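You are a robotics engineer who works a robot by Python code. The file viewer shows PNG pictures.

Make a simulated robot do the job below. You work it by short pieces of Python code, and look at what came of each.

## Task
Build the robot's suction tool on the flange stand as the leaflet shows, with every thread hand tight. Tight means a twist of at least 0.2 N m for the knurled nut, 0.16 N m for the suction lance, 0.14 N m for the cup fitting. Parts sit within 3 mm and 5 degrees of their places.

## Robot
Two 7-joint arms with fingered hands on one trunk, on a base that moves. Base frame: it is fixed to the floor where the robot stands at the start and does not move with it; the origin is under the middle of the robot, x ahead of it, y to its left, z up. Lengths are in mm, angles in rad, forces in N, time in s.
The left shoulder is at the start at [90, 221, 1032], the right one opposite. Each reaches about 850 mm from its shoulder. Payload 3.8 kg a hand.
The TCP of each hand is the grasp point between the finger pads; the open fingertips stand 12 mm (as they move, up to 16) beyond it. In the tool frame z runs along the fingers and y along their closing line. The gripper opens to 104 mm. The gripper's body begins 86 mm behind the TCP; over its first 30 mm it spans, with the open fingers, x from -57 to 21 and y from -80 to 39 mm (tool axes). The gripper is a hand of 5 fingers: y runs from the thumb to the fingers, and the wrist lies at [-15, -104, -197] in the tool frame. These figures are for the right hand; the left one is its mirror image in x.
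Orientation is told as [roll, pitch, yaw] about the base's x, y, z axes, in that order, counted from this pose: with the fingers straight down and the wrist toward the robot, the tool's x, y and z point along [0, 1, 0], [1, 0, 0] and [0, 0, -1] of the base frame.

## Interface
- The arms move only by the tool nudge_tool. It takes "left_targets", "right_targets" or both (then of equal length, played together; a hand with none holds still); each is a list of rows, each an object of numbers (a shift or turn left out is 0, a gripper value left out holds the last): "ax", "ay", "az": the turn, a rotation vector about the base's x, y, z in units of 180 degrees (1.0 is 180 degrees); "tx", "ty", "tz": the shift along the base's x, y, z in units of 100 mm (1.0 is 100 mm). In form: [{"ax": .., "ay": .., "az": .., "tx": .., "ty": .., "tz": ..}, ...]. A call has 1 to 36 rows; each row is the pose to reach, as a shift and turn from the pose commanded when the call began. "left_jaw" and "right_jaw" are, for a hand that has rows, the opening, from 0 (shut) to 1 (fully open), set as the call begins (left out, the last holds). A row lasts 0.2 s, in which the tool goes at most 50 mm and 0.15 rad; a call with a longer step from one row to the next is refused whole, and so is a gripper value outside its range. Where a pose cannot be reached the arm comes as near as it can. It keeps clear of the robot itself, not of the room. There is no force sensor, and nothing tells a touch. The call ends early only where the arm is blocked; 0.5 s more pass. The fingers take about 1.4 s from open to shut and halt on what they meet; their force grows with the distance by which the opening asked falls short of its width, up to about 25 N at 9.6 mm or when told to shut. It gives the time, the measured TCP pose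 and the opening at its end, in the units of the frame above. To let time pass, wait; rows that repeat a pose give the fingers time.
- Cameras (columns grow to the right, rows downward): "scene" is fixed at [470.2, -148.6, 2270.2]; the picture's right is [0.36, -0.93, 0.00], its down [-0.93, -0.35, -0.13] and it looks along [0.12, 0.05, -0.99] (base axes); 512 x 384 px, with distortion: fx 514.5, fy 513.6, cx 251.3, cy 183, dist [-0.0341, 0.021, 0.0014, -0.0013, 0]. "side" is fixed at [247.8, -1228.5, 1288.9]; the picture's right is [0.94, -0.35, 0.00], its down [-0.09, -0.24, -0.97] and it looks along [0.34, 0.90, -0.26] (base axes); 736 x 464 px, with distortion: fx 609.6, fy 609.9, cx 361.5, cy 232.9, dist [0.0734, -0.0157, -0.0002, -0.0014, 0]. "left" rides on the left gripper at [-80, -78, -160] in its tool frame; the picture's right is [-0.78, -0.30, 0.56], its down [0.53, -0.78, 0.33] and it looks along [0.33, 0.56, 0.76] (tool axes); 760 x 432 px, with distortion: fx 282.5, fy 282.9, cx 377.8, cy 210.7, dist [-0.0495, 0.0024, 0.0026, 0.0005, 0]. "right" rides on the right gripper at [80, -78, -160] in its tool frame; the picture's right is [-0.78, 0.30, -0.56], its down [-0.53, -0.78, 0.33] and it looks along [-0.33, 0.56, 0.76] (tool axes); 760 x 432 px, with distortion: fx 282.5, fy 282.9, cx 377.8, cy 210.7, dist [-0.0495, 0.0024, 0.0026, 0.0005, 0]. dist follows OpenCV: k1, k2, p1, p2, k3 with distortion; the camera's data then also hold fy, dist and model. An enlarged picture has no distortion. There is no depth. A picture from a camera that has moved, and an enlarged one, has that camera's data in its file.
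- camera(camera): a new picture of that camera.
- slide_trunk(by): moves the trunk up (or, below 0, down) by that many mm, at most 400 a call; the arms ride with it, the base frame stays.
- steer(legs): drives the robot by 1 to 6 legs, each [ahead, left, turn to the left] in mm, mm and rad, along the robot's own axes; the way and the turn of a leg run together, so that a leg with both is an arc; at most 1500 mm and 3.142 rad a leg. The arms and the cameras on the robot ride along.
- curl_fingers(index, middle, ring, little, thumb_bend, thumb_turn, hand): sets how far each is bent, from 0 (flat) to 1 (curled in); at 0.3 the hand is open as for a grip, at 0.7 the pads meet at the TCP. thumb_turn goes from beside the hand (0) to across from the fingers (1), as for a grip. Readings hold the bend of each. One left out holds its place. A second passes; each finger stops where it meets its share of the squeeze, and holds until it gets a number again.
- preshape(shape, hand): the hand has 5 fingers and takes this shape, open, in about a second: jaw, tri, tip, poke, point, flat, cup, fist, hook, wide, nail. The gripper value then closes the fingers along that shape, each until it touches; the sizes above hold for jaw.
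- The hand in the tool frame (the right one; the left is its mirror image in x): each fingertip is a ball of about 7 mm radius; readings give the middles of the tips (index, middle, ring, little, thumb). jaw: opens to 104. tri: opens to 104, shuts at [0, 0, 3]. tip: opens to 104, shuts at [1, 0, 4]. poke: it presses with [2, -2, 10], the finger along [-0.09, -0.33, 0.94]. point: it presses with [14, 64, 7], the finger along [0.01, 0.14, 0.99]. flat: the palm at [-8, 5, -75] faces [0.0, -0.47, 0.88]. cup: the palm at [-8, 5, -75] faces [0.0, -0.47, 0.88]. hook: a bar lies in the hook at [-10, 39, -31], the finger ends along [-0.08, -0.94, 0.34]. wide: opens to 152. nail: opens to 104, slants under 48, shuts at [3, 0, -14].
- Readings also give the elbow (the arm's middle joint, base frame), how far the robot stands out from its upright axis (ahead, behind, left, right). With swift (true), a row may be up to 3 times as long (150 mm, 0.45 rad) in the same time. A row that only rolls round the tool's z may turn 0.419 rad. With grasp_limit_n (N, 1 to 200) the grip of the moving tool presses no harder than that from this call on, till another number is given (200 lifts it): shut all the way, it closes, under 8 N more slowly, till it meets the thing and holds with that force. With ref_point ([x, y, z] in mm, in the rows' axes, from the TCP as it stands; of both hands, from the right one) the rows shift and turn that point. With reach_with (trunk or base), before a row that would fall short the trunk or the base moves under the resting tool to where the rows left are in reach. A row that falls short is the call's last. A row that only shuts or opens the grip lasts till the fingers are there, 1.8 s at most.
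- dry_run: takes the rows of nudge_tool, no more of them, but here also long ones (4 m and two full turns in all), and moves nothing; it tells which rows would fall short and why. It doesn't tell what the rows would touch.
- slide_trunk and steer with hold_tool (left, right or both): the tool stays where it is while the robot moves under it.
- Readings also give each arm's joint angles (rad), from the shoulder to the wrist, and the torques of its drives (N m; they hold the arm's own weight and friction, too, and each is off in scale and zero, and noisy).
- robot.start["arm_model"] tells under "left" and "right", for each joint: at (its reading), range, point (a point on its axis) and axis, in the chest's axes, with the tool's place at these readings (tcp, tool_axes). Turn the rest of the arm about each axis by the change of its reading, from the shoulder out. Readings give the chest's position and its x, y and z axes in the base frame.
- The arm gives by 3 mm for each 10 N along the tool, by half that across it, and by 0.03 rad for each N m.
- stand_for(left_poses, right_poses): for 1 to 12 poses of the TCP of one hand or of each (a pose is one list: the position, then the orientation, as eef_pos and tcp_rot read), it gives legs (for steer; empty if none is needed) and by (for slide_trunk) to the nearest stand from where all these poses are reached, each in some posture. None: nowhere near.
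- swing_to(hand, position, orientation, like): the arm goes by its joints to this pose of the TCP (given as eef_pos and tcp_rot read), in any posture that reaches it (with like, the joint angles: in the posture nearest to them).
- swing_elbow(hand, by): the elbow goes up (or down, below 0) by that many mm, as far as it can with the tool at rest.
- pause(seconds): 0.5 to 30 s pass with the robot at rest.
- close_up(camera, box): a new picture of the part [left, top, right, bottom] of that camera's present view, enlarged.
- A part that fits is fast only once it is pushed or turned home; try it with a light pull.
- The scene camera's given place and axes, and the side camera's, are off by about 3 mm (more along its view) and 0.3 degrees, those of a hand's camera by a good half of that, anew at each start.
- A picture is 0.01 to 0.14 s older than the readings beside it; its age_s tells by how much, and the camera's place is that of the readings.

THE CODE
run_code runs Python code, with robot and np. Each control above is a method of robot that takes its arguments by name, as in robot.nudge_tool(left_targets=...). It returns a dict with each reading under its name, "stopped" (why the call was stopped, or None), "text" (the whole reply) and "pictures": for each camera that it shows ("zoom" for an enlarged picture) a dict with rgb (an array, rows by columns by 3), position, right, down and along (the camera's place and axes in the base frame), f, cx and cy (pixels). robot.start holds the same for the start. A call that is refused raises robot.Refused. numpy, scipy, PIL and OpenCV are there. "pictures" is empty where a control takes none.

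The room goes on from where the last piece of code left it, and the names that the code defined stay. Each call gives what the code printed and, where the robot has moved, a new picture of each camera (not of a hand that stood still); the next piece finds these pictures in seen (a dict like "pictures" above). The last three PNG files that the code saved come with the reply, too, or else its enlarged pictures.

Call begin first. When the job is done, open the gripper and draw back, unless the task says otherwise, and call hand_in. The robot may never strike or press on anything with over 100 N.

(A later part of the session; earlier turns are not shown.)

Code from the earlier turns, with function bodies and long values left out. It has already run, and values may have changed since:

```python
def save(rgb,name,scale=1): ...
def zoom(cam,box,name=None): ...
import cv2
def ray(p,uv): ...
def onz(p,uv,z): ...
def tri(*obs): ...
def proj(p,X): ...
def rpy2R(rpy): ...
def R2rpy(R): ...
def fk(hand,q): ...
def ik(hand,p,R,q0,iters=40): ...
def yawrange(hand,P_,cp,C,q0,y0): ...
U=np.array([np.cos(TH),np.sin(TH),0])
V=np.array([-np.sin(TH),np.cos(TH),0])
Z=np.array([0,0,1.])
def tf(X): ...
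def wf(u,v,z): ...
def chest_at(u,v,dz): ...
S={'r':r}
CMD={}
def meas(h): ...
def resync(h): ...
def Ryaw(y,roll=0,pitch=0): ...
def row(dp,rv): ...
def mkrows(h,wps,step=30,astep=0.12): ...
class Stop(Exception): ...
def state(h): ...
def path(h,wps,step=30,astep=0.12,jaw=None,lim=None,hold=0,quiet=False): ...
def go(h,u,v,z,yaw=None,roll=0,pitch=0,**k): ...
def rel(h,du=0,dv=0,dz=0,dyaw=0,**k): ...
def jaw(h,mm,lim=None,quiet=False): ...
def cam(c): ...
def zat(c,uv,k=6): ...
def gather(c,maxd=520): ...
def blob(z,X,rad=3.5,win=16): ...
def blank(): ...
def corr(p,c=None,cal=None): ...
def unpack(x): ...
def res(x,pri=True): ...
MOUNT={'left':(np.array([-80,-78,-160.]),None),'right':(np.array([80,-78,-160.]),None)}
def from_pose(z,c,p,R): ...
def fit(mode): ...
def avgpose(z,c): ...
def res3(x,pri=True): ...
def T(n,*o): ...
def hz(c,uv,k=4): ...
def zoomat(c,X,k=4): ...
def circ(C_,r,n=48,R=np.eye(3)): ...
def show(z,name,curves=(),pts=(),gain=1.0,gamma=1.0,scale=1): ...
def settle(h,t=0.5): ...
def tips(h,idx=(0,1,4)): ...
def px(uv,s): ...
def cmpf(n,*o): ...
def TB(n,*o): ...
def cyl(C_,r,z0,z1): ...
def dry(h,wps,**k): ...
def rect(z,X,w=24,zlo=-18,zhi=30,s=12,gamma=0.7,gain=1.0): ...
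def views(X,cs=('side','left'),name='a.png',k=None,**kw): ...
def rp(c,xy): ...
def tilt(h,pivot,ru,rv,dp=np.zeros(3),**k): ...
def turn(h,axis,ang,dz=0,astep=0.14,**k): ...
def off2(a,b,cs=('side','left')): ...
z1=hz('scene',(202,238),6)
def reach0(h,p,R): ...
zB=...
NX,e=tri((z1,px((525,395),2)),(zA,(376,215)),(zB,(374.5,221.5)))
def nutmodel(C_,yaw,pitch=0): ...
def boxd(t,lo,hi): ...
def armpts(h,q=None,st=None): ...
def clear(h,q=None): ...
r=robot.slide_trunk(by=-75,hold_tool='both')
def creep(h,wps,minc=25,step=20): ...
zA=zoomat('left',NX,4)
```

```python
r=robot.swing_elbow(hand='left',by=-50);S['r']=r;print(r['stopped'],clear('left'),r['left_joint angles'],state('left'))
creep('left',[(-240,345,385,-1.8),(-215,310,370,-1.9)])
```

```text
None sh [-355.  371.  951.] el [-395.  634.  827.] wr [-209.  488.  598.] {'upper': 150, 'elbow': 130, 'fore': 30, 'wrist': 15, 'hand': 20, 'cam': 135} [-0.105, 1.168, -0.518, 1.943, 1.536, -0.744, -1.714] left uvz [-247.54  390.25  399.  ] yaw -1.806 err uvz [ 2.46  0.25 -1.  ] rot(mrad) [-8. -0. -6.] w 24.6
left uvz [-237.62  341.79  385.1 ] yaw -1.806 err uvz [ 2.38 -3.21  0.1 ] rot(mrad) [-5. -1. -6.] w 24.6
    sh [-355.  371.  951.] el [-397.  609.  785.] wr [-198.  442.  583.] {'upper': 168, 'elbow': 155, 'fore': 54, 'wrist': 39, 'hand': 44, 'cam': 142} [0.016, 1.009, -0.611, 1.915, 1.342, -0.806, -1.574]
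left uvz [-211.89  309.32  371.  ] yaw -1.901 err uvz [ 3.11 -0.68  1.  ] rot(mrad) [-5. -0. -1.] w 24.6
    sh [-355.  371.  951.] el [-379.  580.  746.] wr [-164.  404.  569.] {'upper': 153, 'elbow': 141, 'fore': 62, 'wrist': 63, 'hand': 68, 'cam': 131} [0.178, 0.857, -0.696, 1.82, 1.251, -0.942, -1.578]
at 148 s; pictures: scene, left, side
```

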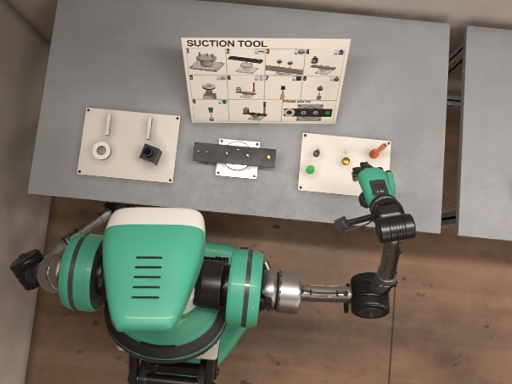

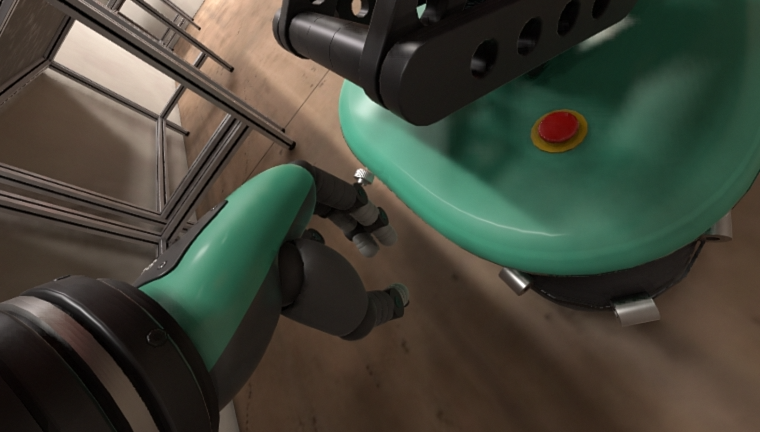

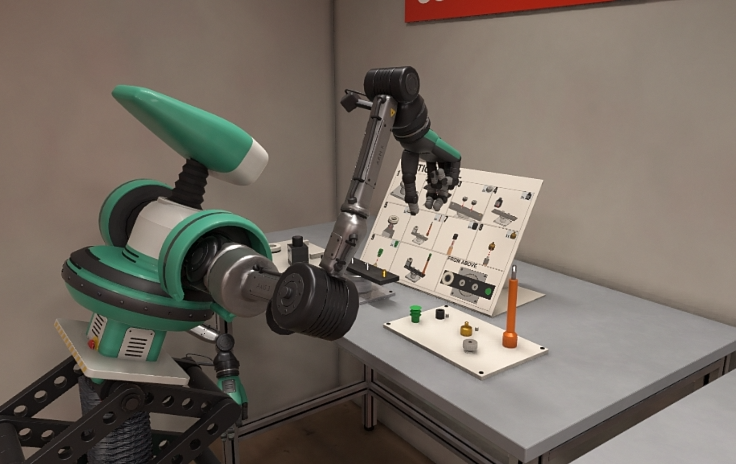

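```python
def full(c):
    p=cam(c);p['cam']=c
    if c in('left','right'):
        p['pose']=meas(c);pp,R=avgpose(p,c);p=from_pose(p,c,pp,R);p['hp']=(pp,R)
    return corr(p,c)
fA=full('left')
creep('left',[(-185,250,350,-2.15),(-170,200,335,-2.45),(-170,165,325,-2.72)])
fB=full('left')
zA=zoomat('left',NX,4);show(zA,'a.png',nutmodel(NX,np.radians(24)),gamma=0.7)
```

```text
left uvz [-183.73  247.98  349.6 ] yaw -2.153 err uvz [ 1.27 -2.02 -0.4 ] rot(mrad) [-4.  4. -3.] w 24.6
    sh [-355.  371.  951.] el [-331.  521.  700.] wr [-113.  327.  548.] {'upper': 115, 'elbow': 96, 'fore': 82, 'wrist': 131, 'hand': 136, 'cam': 144} [0.424, 0.614, -0.855, 1.614, 1.152, -1.148, -1.679]
left uvz [-168.72  199.89  336.1 ] yaw -2.457 err uvz [ 1.28 -0.11  1.1 ] rot(mrad) [-2.  4. -7.] w 24.6
    sh [-355.  371.  951.] el [-284.  464.  682.] wr [-78. 254. 534.] {'upper': 75, 'elbow': 57, 'fore': 73, 'wrist': 145, 'hand': 150, 'cam': 179} [0.606, 0.408, -0.995, 1.393, 1.098, -1.297, -1.847]
left uvz [-168.15  162.3   325.6 ] yaw -2.724 err uvz [ 1.85 -2.7   0.6 ] rot(mrad) [-2.  8. -4.] w 24.6
    sh [-355.  371.  951.] el [-254.  414.  679.] wr [-66. 192. 524.] {'upper': 49, 'elbow': 31, 'fore': 61, 'wrist': 156, 'hand': 161, 'cam': 218} [0.717, 0.236, -1.107, 1.196, 1.059, -1.389, -2.009]
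at 151 s; pictures: scene, left, side, a.png
```

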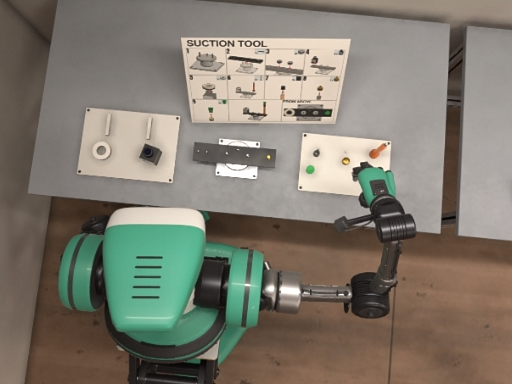

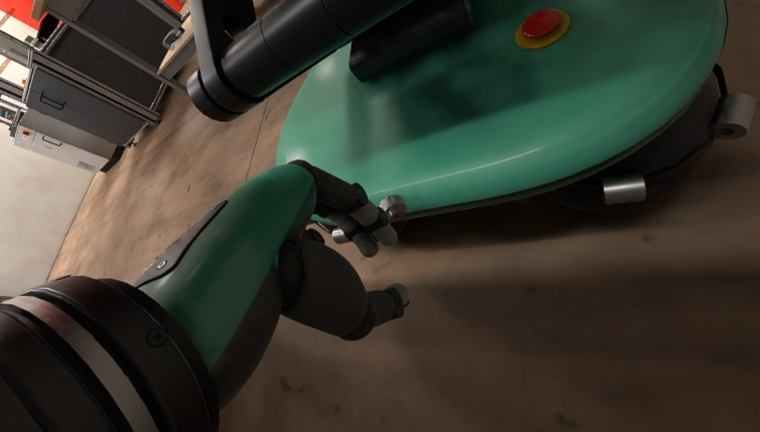

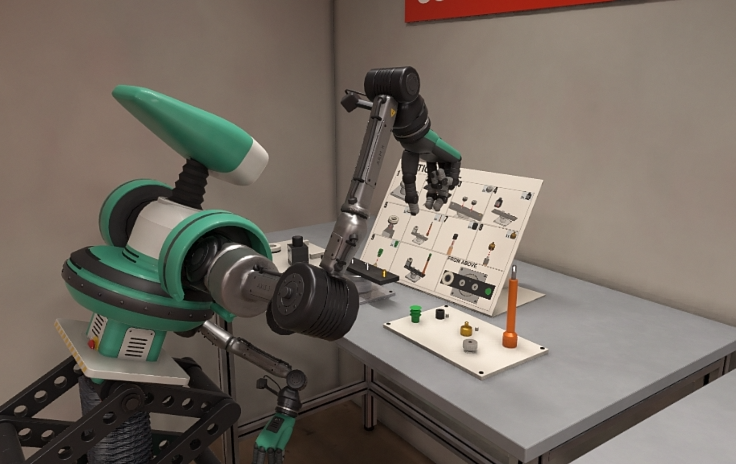

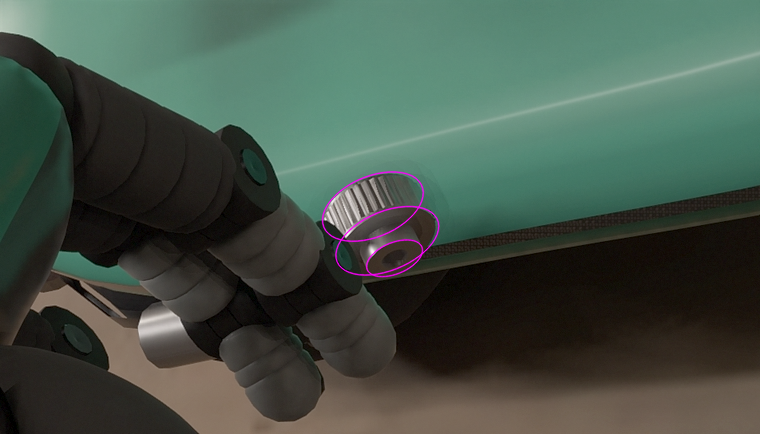

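```python
X,e=tri((fA,(291,33)),(fB,(213,95)));print(tf(X),e)
# fit the crossbar as a cylinder along v from its silhouettes
def uz_line(f,uv):
    o,d=ray(f,uv);o=tf(o);d=np.array([d@U,d@V,d[2]]);d2=np.array([d[0],d[2]]);d2/=np.linalg.norm(d2);return np.array([o[0],o[2]]),np.array([-d2[1],d2[0]])
L=[uz_line(fA,(320,64)),uz_line(fA,(330,20)),uz_line(fB,(300,73)),uz_line(fB,(262,20))]
for o,n in L: print(o,n)
best=None
import itertools
for sg in itertools.product((1,-1),repeat=2):
    s=[sg[0],-sg[0],sg[1],-sg[1]]
    A=np.array([[n[0],n[1],si] for (o,n),si in zip(L,s)]);b=np.array([n@o for o,n in L])
    x,rs,_,_=np.linalg.lstsq(A,b,rcond=None);print(sg,x,rs)
a_=np.cos(np.radians(24))*U+np.sin(np.radians(24))*V
G=NX+3.0*a_;G[2]=276
print(tf(G))
Rg=Ryaw(np.radians(-156))
dry('left',[(G+25*Z+25*U,Rg),(G+25*Z,Rg),(G,Rg)],step=10)
```

```text
[-312.37   32.22  414.41] [1.03, 1.03]
[-262.99  529.61] [ 0.96 -0.28]
[-262.99  529.61] [ 0.83 -0.55]
[-129.94  483.81] [ 0.46 -0.89]
[-129.94  483.81] [ 0.27 -0.96]
(1, 1) [-318.48  409.11   20.63] [1.42]
(1, -1) [-306.71  420.51   -0.95] [1540.39]
(-1, 1) [-306.71  420.51    0.95] [1540.39]
(-1, -1) [-318.48  409.11  -20.63] [1.42]
[-233.59  136.99  276.  ]
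every row is in reach
left fingertips at the last pose, as now bent (base frame): [[418.0, 44.0, 272.0], [429.0, 31.0, 272.0], [460.0, 36.0, 331.0], [468.0, 28.0, 337.0], [455.0, 64.0, 273.0]]
at 151 s; pictures: scene, side
```

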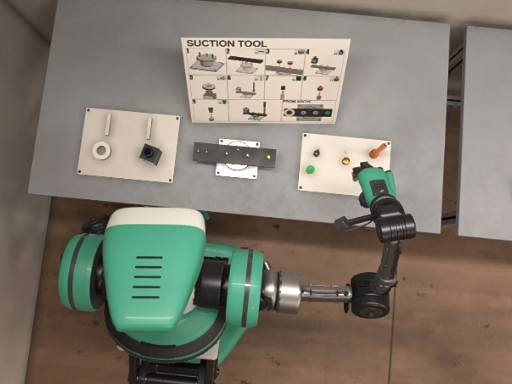

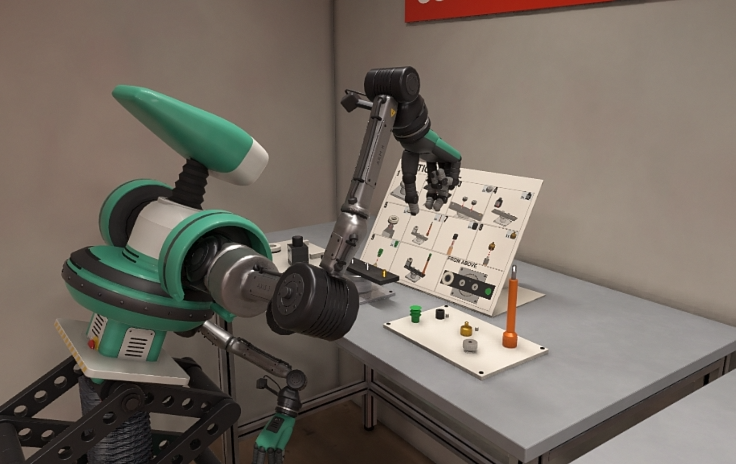

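```python
p,R=CMD['left'];CMD['left']=(p+1.8*U-1.5*V+0.3*Z,R)
jaw('left',36)
path('left',[(G+32*Z+30*U,Rg)],step=12);print(clear('left'))
path('left',[(G+26*Z,Rg)],step=8,hold=2);print(clear('left'))
zA=zoomat('left',NX,4);show(zA,'a.png',nutmodel(NX,np.radians(24)),tips('left'),gamma=0.6,scale=1.5)
```

```text
left uvz [-167.67  164.45  325.8 ] yaw -2.722 err uvz [0.53 0.95 0.5 ] rot(mrad) [-2.  8. -2.] w 34.1 [[-8.1, 24.8, 4.2], [9.3, 24.9, 4.2], [24.7, -7.1, -55.5], [35.6, -7.9, -61.2], [0.4, -26.2, 2.8]]
left uvz [-204.12  138.16  306.6 ] yaw -2.723 err uvz [-0.53  1.17 -1.4 ] rot(mrad) [-0.  5. -0.] w 34.1
sh [-355.  371.  951.] el [-268.  396.  672.] wr [-101.  166.  505.] {'upper': 63, 'elbow': 47, 'fore': 79, 'wrist': 175, 'hand': 180, 'cam': 237}
left uvz [-233.43  137.18  301.4 ] yaw -2.723 err uvz [ 0.16  0.2  -0.6 ] rot(mrad) [-3.  7. -0.] w 34.1
sh [-355.  371.  951.] el [-284.  404.  668.] wr [-131.  167.  499.] {'upper': 78, 'elbow': 63, 'fore': 94, 'wrist': 181, 'hand': 186, 'cam': 244}
at 155 s; pictures: scene, left, side, a.png
```

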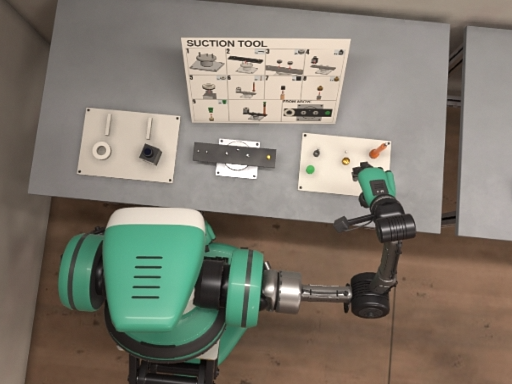

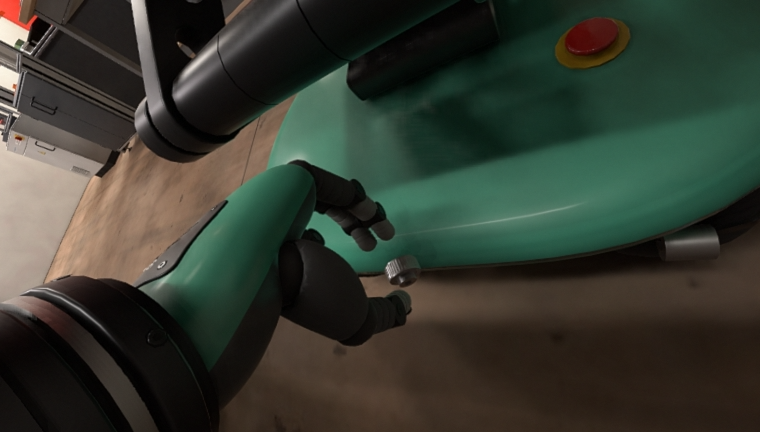

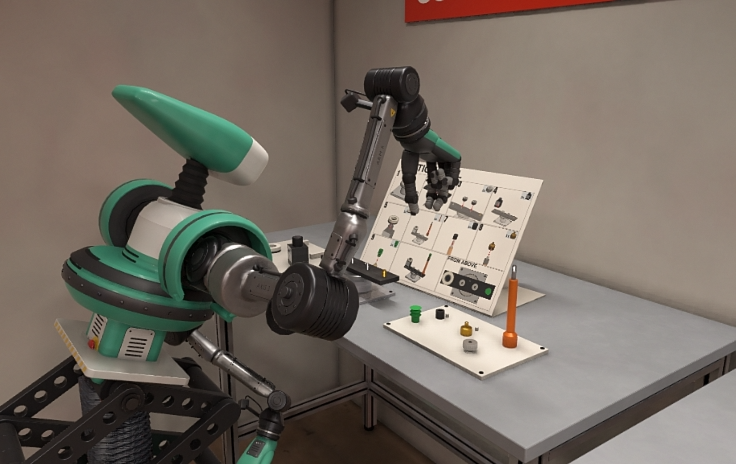

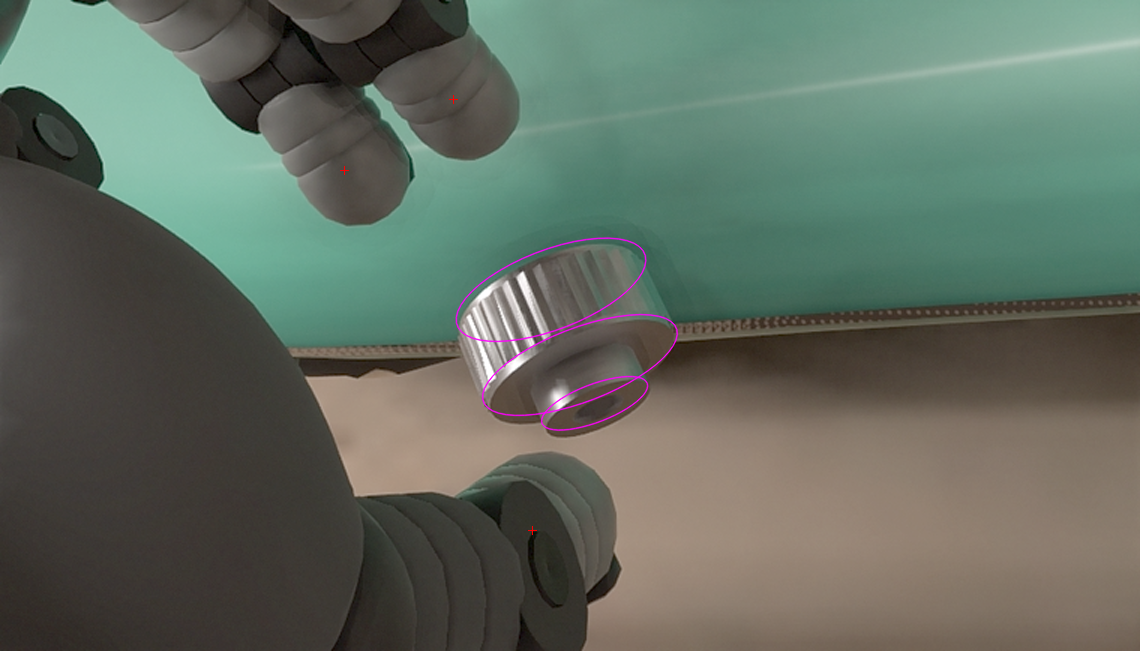

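```python
path('left',[(G,Rg)],step=3,hold=2);print(clear('left'));print([tf(t) for t in tips('left')],tf(NX))
zA=zoomat('left',NX,4);show(zA,'a.png',nutmodel(NX,np.radians(24)),tips('left'),gamma=0.6,scale=1.5)
```

```text
left uvz [-234.03  138.39  276.1 ] yaw -2.723 err uvz [-0.44  1.4   0.1 ] rot(mrad) [-3.  7. -0.] w 34.1
sh [-355.  371.  951.] el [-282.  387.  668.] wr [-131.  168.  474.] {'upper': 76, 'elbow': 61, 'fore': 94, 'wrist': 206, 'hand': 211, 'cam': 251}
[array([-260.01,  135.69,  272.1 ]), array([-253.03,  119.75,  272.1 ]), array([-209.95,  148.66,  273.09])] [-236.33  135.77  271.19]
at 157 s; pictures: scene, left, side, a.png
```

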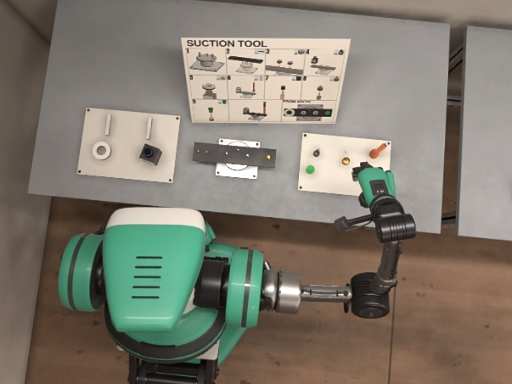

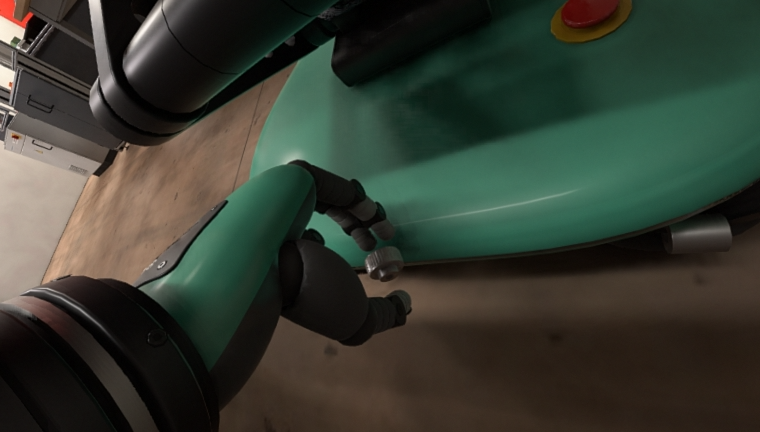

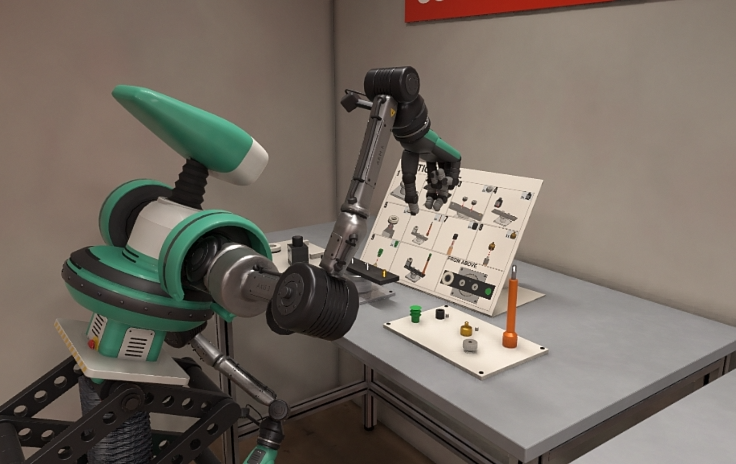

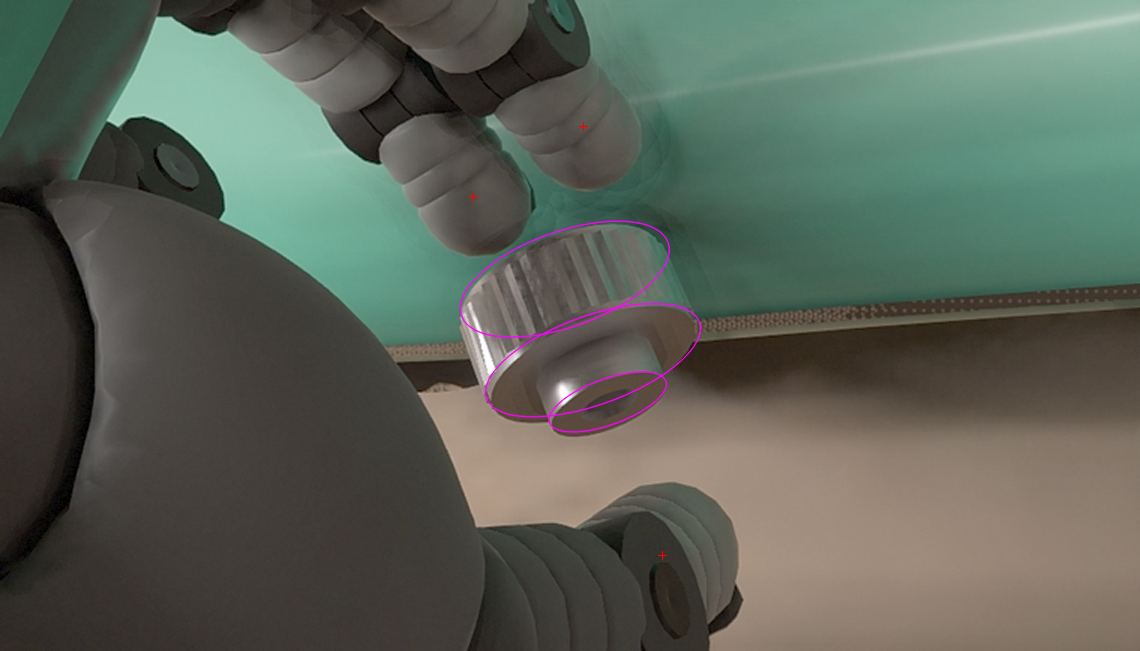

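```python
jaw('left',26,lim=7)
jaw('left',9,lim=7)
zA=zoomat('left',NX,4);show(zA,'a.png',nutmodel(NX,np.radians(24)),tips('left'),gamma=0.6,scale=1.5)
```

```text
left uvz [-233.84  138.33  276.2 ] yaw -2.723 err uvz [-0.25  1.34  0.2 ] rot(mrad) [-3.  7. -0.] w 25.2 [[-8.1, 18.9, 4.5], [8.5, 19.3, 4.4], [24.7, -7.1, -55.5], [35.7, -8.8, -61.9], [-0.3, -20.1, 3.2]]
left uvz [-233.91  138.46  276.1 ] yaw -2.723 err uvz [-0.32  1.47  0.1 ] rot(mrad) [-3.  7. -0.] w 12.3 [[-9.4, 12.5, 3.8], [7.8, 11.2, 2.6], [25.3, -6.8, -59.9], [35.5, -6.4, -66.5], [0.2, -14.1, 3.3]]
at 160 s; pictures: scene, left, side, a.png
```

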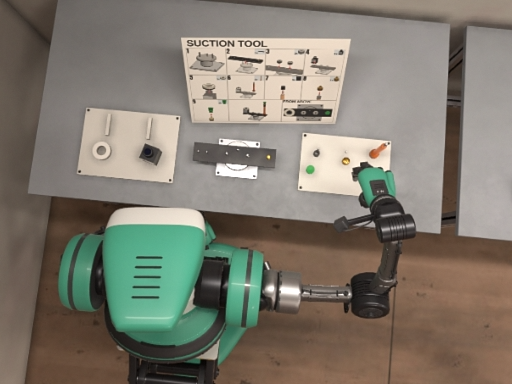

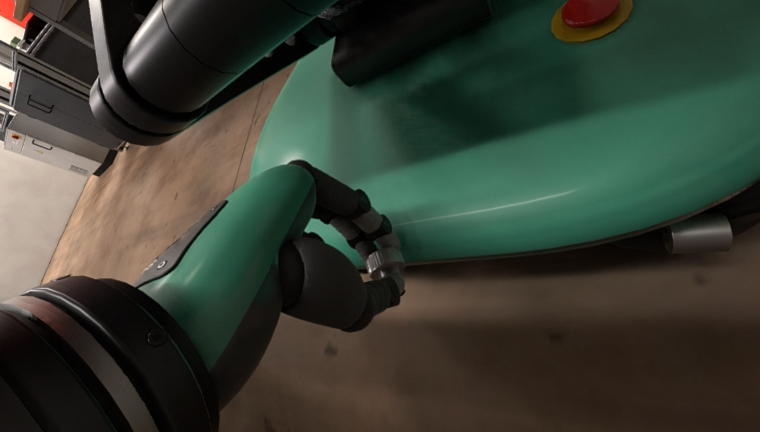

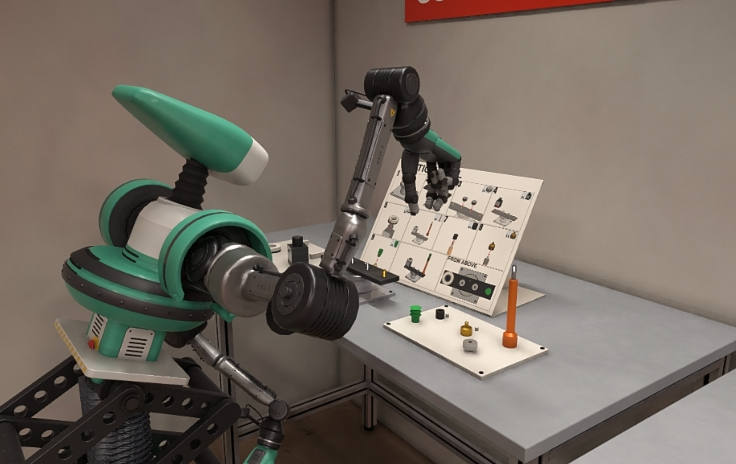

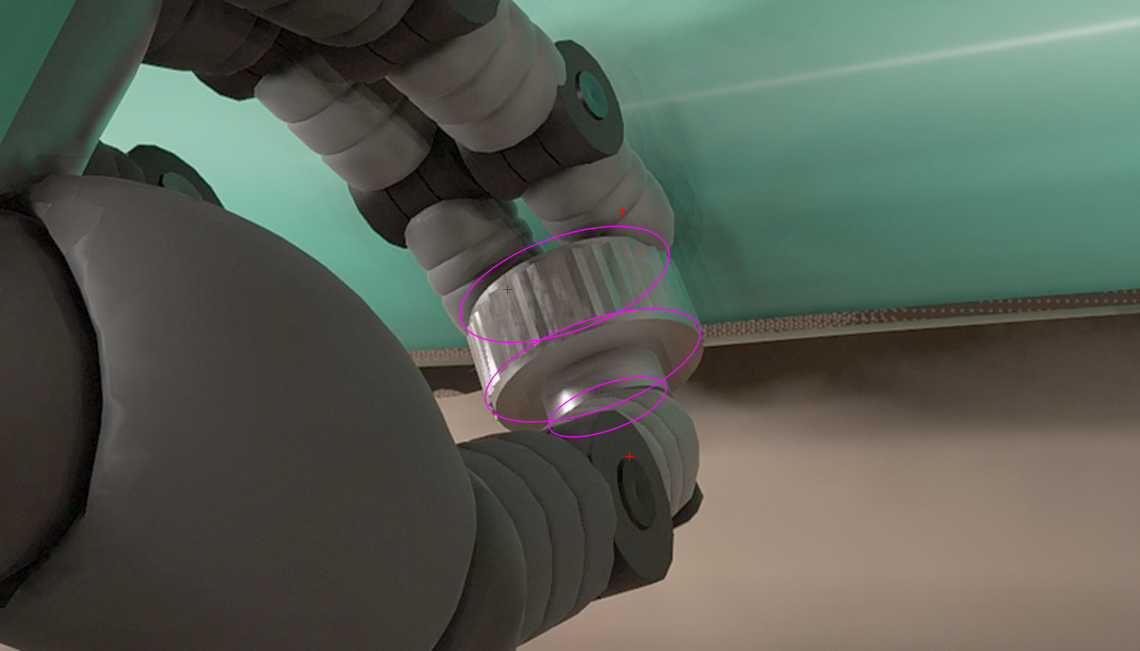

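```python
rel('left',dz=4,step=1.5,hold=1);print(S['r']['left_fingertips'])
z_a=hz('left',(385,265),6);show(z_a,'a.png',gamma=0.6)
r=robot.pause(seconds=8);S['r']=r;print(state('left'),r['left_fingertips'])
z_b=hz('left',(385,265),6);show(z_b,'b.png',gamma=0.6)
```

```text
left uvz [-233.58  138.16  280.5 ] yaw -2.722 err uvz [0.02 1.17 0.5 ] rot(mrad) [-2.  5.  1.] w 13.6
[[-9.4, 12.5, 3.8], [7.8, 11.2, 2.6], [25.2, -4.3, -65.7], [36.6, -6.1, -71.4], [0.2, -14.1, 3.3]]
left uvz [-233.8   138.11  280.5 ] yaw -2.722 err uvz [-0.2   1.13  0.5 ] rot(mrad) [-3.  6.  1.] w 12.2 [[-8.6, 13.4, 4.3], [7.8, 11.2, 2.6], [25.2, -4.3, -65.7], [36.6, -6.1, -71.4], [-1.3, -13.8, 2.7]]
at 169 s; pictures: scene, left, side, a.png, b.png
```

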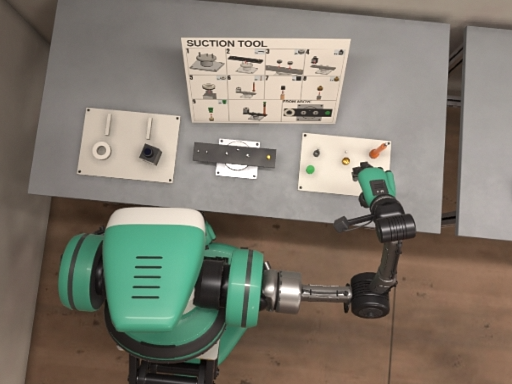

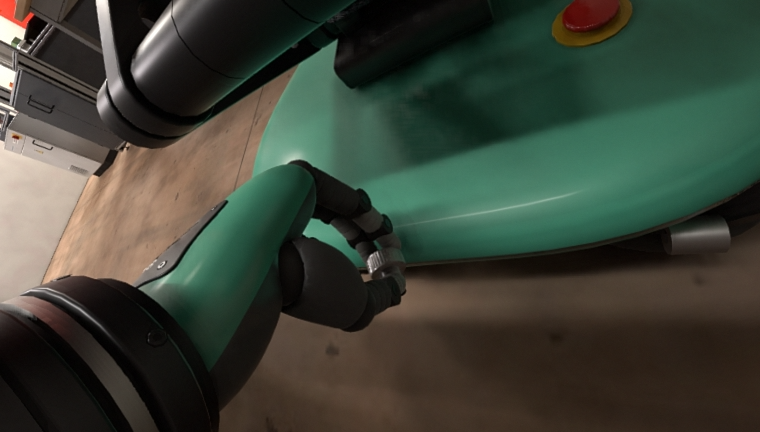

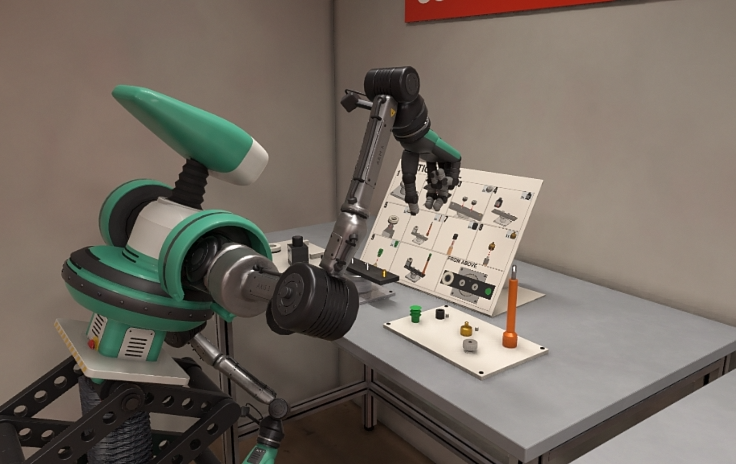

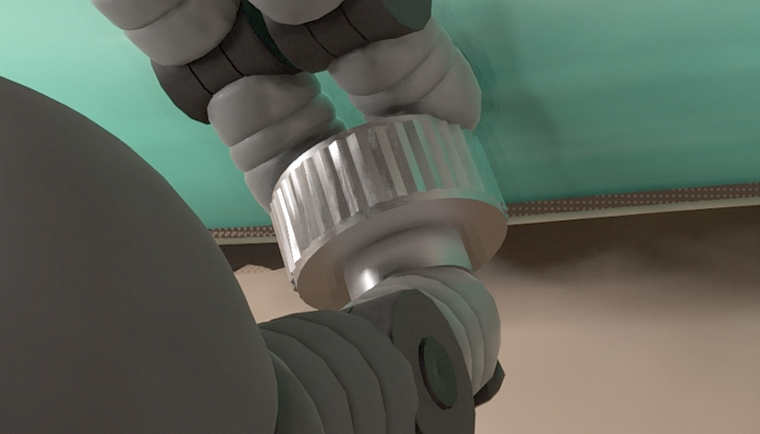

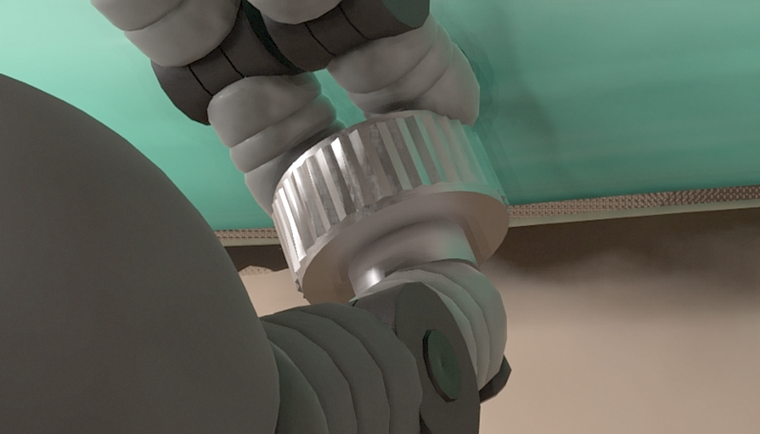

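```python
def flow(a,b,box):
    g=lambda z:cv2.GaussianBlur(cv2.cvtColor(z['rgb'],cv2.COLOR_RGB2GRAY),(0,0),1.5).astype(np.float32)
    x0,y0,x1,y1=box;A=g(a);B_=g(b);m=25
    r=cv2.matchTemplate(B_[y0-m:y1+m,x0-m:x1+m],A[y0:y1,x0:x1],cv2.TM_CCOEFF_NORMED)
    _,mx,_,l=cv2.minMaxLoc(r);return (l[0]-m,l[1]-m,round(mx,2))
prev=z_a
print('thumb',flow(z_a,z_b,(370,300,480,400)),'index',flow(z_a,z_b,(330,30,440,100)),'middle',flow(z_a,z_b,(200,70,300,150)))
for i in range(2):
    r=robot.pause(seconds=6);S['r']=r;print(state('left'),r['left_fingertips'])
    z_c=hz('left',(385,265),6);show(z_c,'ab'[i]+'.png',gamma=0.6)
    print('thumb',flow(z_a,z_c,(370,300,480,400)),'index',flow(z_a,z_c,(330,30,440,100)),'middle',flow(z_a,z_c,(200,70,300,150)))
```

```text
thumb (5, -6, 0.99) index (-1, -2, 0.99) middle (0, 1, 1.0)
left uvz [-233.8   138.11  280.5 ] yaw -2.722 err uvz [-0.2   1.13  0.5 ] rot(mrad) [-3.  6.  1.] w 13.0 [[-8.6, 13.4, 4.3], [7.8, 11.2, 2.6], [25.2, -4.3, -65.7], [36.6, -6.1, -71.4], [-1.3, -13.8, 2.7]]
thumb (2, -5, 0.99) index (-1, -2, 0.99) middle (0, 1, 1.0)
left uvz [-233.8   138.11  280.5 ] yaw -2.722 err uvz [-0.2   1.13  0.5 ] rot(mrad) [-3.  6.  1.] w 13.1 [[-9.2, 11.9, 4.1], [7.8, 11.2, 2.6], [25.2, -4.3, -65.7], [36.6, -6.1, -71.4], [-1.3, -13.8, 2.7]]
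thumb (1, -2, 1.0) index (-1, 0, 1.0) middle (0, 1, 1.0)
at 181 s; pictures: scene, side, a.png, b.png
```

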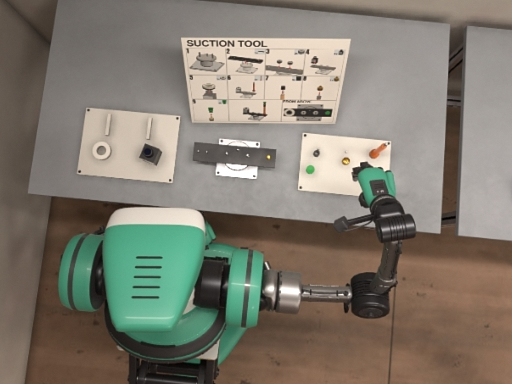

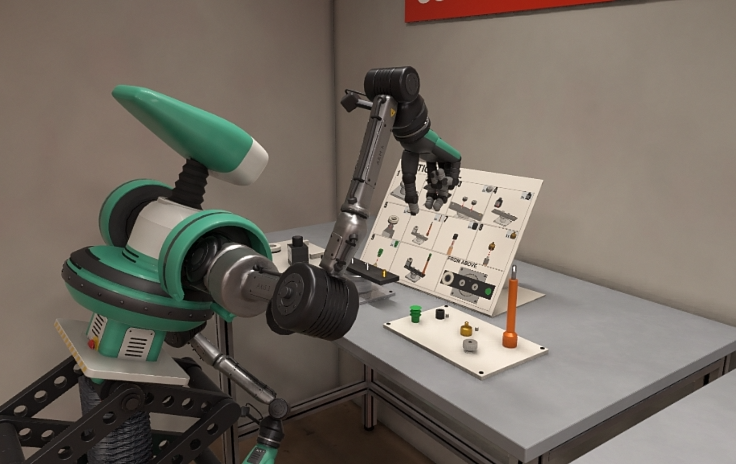

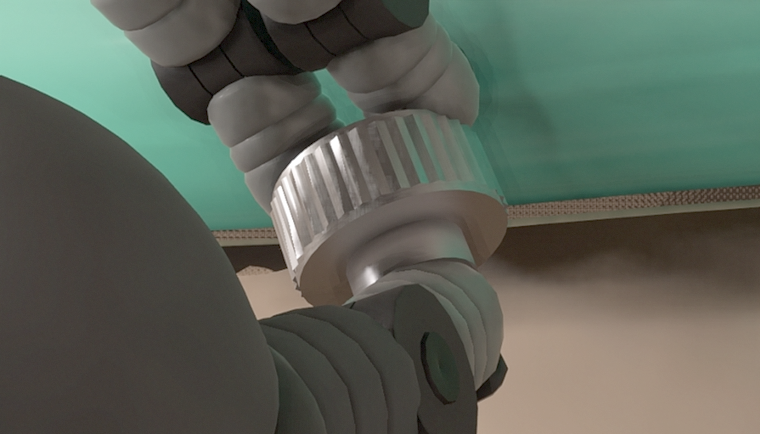

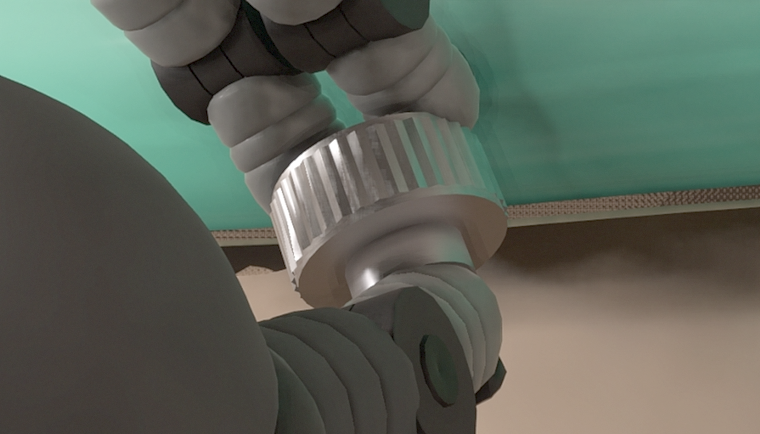

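```python
path('left',[(G+26*Z,Rg),(G+34*Z+35*U+10*V,Rg)],step=8)
creep('left',[(-190,205,335,-2.45),(-195,255,350,-2.15),(-220,310,370,-1.9),(-255,350,390,-1.7),(-285,420,440,-1.5)],minc=10,step=15)
print(S['r']['left_fingertips'])
z_c=hz('left',(385,265),6);show(z_c,'a.png',gamma=0.6)
```

```text
left uvz [-198.38  147.37  309.9 ] yaw -2.722 err uvz [ 0.21  0.38 -0.1 ] rot(mrad) [-3.  6.  1.] w 13.1
left uvz [-190.52  205.46  333.  ] yaw -2.447 err uvz [-0.52  0.46 -2.  ] rot(mrad) [-4. -2.  3.] w 12.0
    sh [-355.  371.  951.] el [-300.  475.  682.] wr [-100.  260.  532.] {'upper': 89, 'elbow': 71, 'fore': 84, 'wrist': 147, 'hand': 152, 'cam': 176} [0.55, 0.447, -0.993, 1.456, 1.075, -1.271, -1.827]
left uvz [-194.63  255.85  349.3 ] yaw -2.153 err uvz [ 0.37  0.85 -0.7 ] rot(mrad) [-3.  2. -3.] w 12.8
    sh [-355.  371.  951.] el [-340.  529.  704.] wr [-125.  335.  548.] {'upper': 123, 'elbow': 104, 'fore': 84, 'wrist': 130, 'hand': 135, 'cam': 142} [0.387, 0.644, -0.846, 1.646, 1.147, -1.129, -1.682]
left uvz [-218.93  309.39  370.6 ] yaw -1.898 err uvz [ 1.07 -0.61  0.6 ] rot(mrad) [-1.  1.  2.] w 13.0
    sh [-355.  371.  951.] el [-383.  582.  748.] wr [-172.  403.  569.] {'upper': 155, 'elbow': 144, 'fore': 66, 'wrist': 65, 'hand': 70, 'cam': 137} [0.161, 0.866, -0.7, 1.833, 1.239, -0.929, -1.569]
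left uvz [-253.91  351.55  389.3 ] yaw -1.700 err uvz [ 1.09  1.55 -0.7 ] rot(mrad) [-2. -1.  0.] w 12.5
    sh [-355.  371.  951.] el [-407.  621.  805.] wr [-226.  453.  588.] {'upper': 164, 'elbow': 144, 'fore': 65, 'wrist': 50, 'hand': 55, 'cam': 166} [-0.099, 1.075, -0.572, 1.965, 1.354, -0.674, -1.513]
left uvz [-284.75  420.16  439.4 ] yaw -1.505 err uvz [ 0.25  0.16 -0.6 ] rot(mrad) [ 2.  1. -5.] w 13.6
    sh [-355.  371.  951.] el [-334.  664.  931.] wr [-276.  525.  638.] {'upper': 121, 'elbow': 101, 'fore': 90, 'wrist': 76, 'hand': 81, 'cam': 196} [-0.606, 1.627, -0.337, 2.114, 2.47, -0.168, -2.248]
[[-7.2, 12.5, 4.5], [8.6, 11.0, 2.8], [25.2, -4.3, -65.7], [36.6, -6.1, -71.4], [0.1, -13.9, 3.4]]
at 191 s; pictures: scene, left, side, a.png
```

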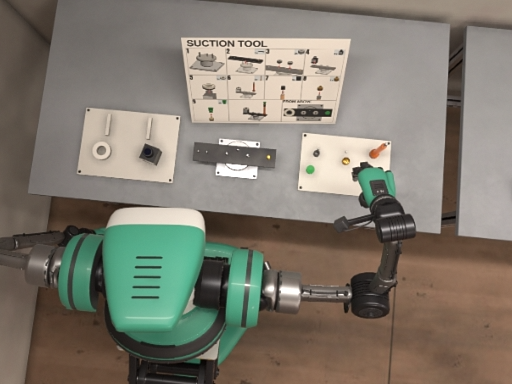

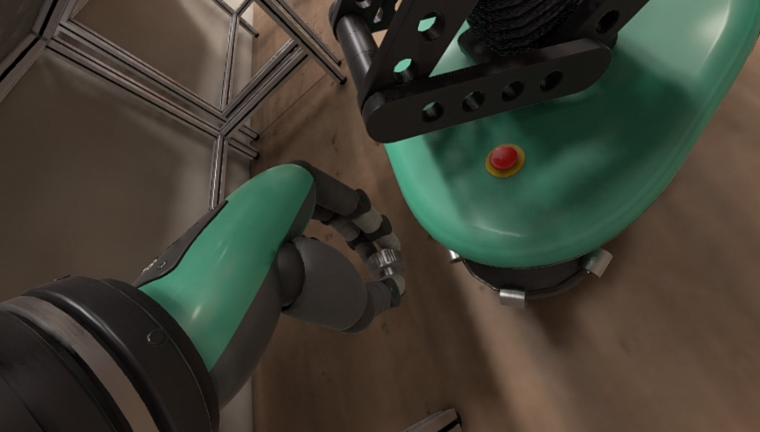

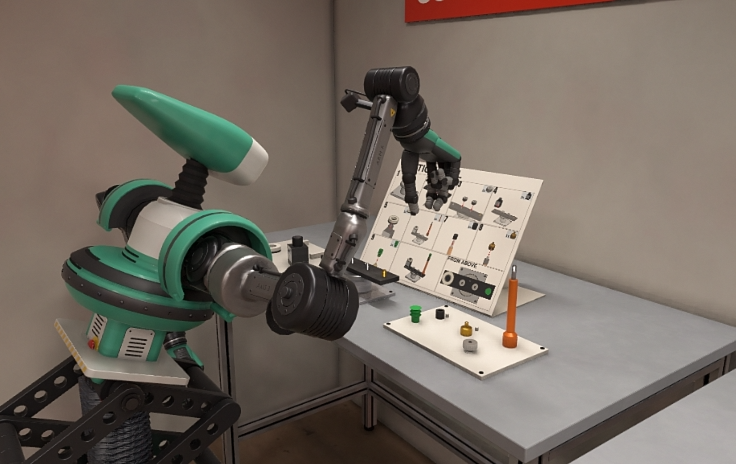

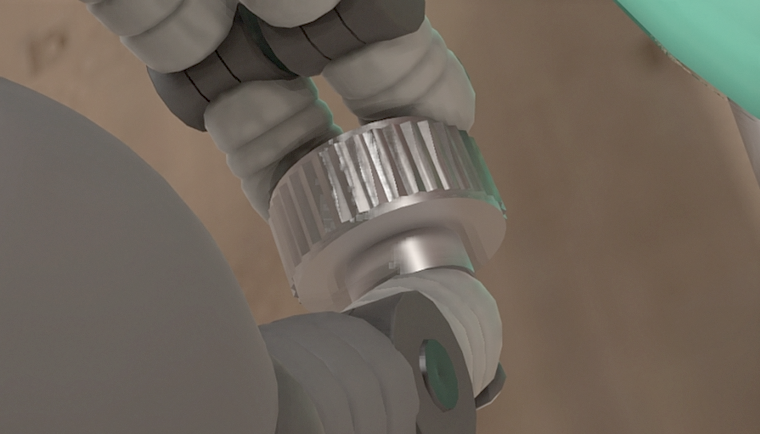

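```python
r=robot.slide_trunk(by=175);S['r']=r;print(r['stopped'],r['trunk travel left (down, up)'],state('left'),state('right'))
print(clear('left'),r['left_joint angles'],r['left_fingertips'])
for h in('left','right'):
    p,R=meas(h);CMD[h]=(p,CMD[h][1])
wp=[(wf(-285,480,720),Ryaw(-1.35)),(wf(-265,520,880),Ryaw(-1.2)),(wf(-130,490,910),Ryaw(-1.1)),(wf(-60,400,900),Ryaw(-0.9))]
dry('left',wp)
```

```text
None [-235.0, 222.0] left uvz [-284.27  421.17  613.1 ] yaw -1.498 err uvz [  0.73   1.17 173.1 ] rot(mrad) [-2. -2.  2.] w 13.6 right uvz [ -87.94 -301.79 1241.8 ] yaw 0.202 err uvz [  2.06  -1.79 171.8 ] rot(mrad) [0. 4. 2.] w 36.0
sh [-429.  372. 1158.] el [-463.  645. 1055.] wr [-278.  526.  810.] {'upper': 140, 'elbow': 120, 'fore': 75, 'wrist': 60, 'hand': 65, 'cam': 177} [-0.445, 1.246, -0.443, 1.902, 1.751, -0.559, -1.649] [[-7.2, 12.5, 4.5], [8.6, 11.0, 2.8], [25.2, -4.3, -65.7], [36.6, -6.1, -71.4], [0.1, -13.9, 3.4]]
every row is in reach
left fingertips at the last pose, as now bent (base frame): [[539.0, 336.0, 897.0], [548.0, 350.0, 898.0], [545.0, 372.0, 967.0], [551.0, 383.0, 972.0], [523.0, 358.0, 898.0]]
at 194 s; pictures: scene, right, left, side
```

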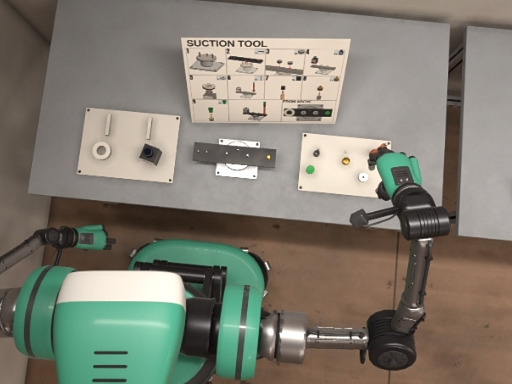

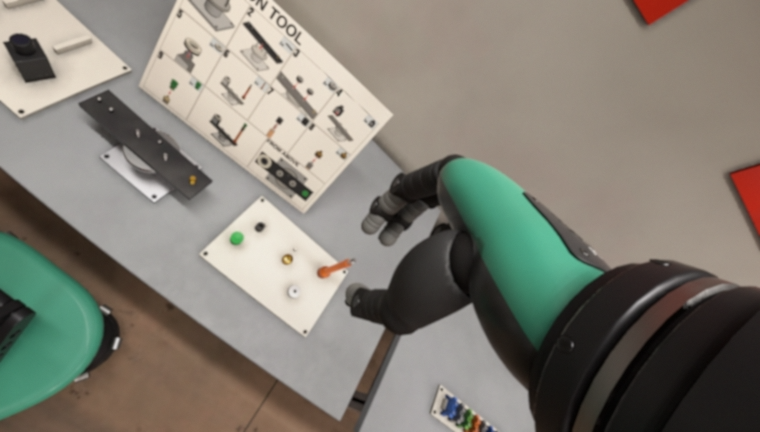

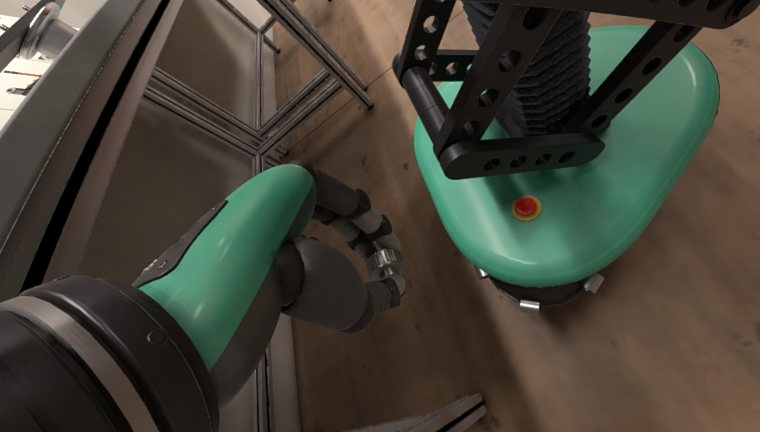

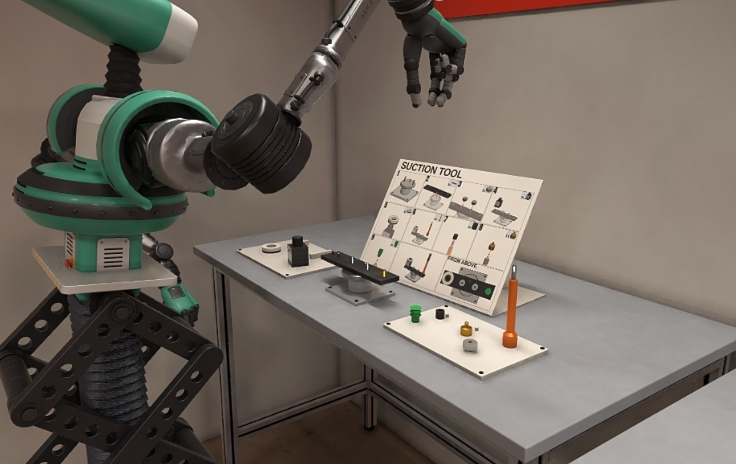

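```python
creep('left',[(-285,480,720,-1.35),(-265,520,880,-1.2),(-130,490,910,-1.1),(10,400,910,-0.6)],minc=5,step=18)
print(S['r']['left_fingertips'])
z_c=hz('left',(385,265),6);show(z_c,'a.png',gamma=0.6)
```

```text
left uvz [-286.54  479.76  721.9 ] yaw -1.351 err uvz [-1.54 -0.24  1.9 ] rot(mrad) [-3. -4. -1.] w 13.6
    sh [-430.  373. 1159.] el [-408.  659. 1222.] wr [-295.  587.  921.] {'upper': 126, 'elbow': 106, 'fore': 138, 'wrist': 123, 'hand': 73, 'cam': 203} [0.023, 1.88, -1.051, 2.154, 2.882, -0.356, -2.367]
left uvz [-265.97  518.81  881.7 ] yaw -1.205 err uvz [-0.97 -1.19  1.7 ] rot(mrad) [ 1.  0. -5.] w 12.5
    sh [-429.  373. 1157.] el [-533.  608. 1299.] wr [-289.  623. 1079.] {'upper': 177, 'elbow': 157, 'fore': 176, 'wrist': 161, 'hand': 80, 'cam': 245} [0.799, 2.314, -1.354, 2.344, 2.599, -0.761, -1.817]
left uvz [-130.8   488.76  911.6 ] yaw -1.096 err uvz [-0.8  -1.24  1.6 ] rot(mrad) [ 1. -5.  4.] w 12.5
    sh [-430.  371. 1159.] el [-459.  649. 1246.] wr [-165.  588. 1110.] {'upper': 135, 'elbow': 115, 'fore': 150, 'wrist': 197, 'hand': 62, 'cam': 252} [0.654, 1.962, -0.874, 2.161, 2.361, -0.759, -1.201]
left uvz [  9.34 399.37 910.5 ] yaw -0.599 err uvz [-0.66 -0.63  0.5 ] rot(mrad) [-0. -4.  1.] w 12.5
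    sh [-430.  372. 1157.] el [-350.  635. 1055.] wr [ -70.  470. 1106.] {'upper': 149, 'elbow': 129, 'fore': 164, 'wrist': 251, 'hand': 59, 'cam': 238} [0.583, 1.168, -0.459, 2.039, 1.241, -1.105, 0.024]
[[-9.0, 11.8, 3.9], [7.7, 11.5, 2.4], [25.2, -4.3, -65.7], [36.6, -6.1, -71.4], [-1.3, -14.3, 3.1]]
at 203 s; pictures: scene, left, side, a.png
```

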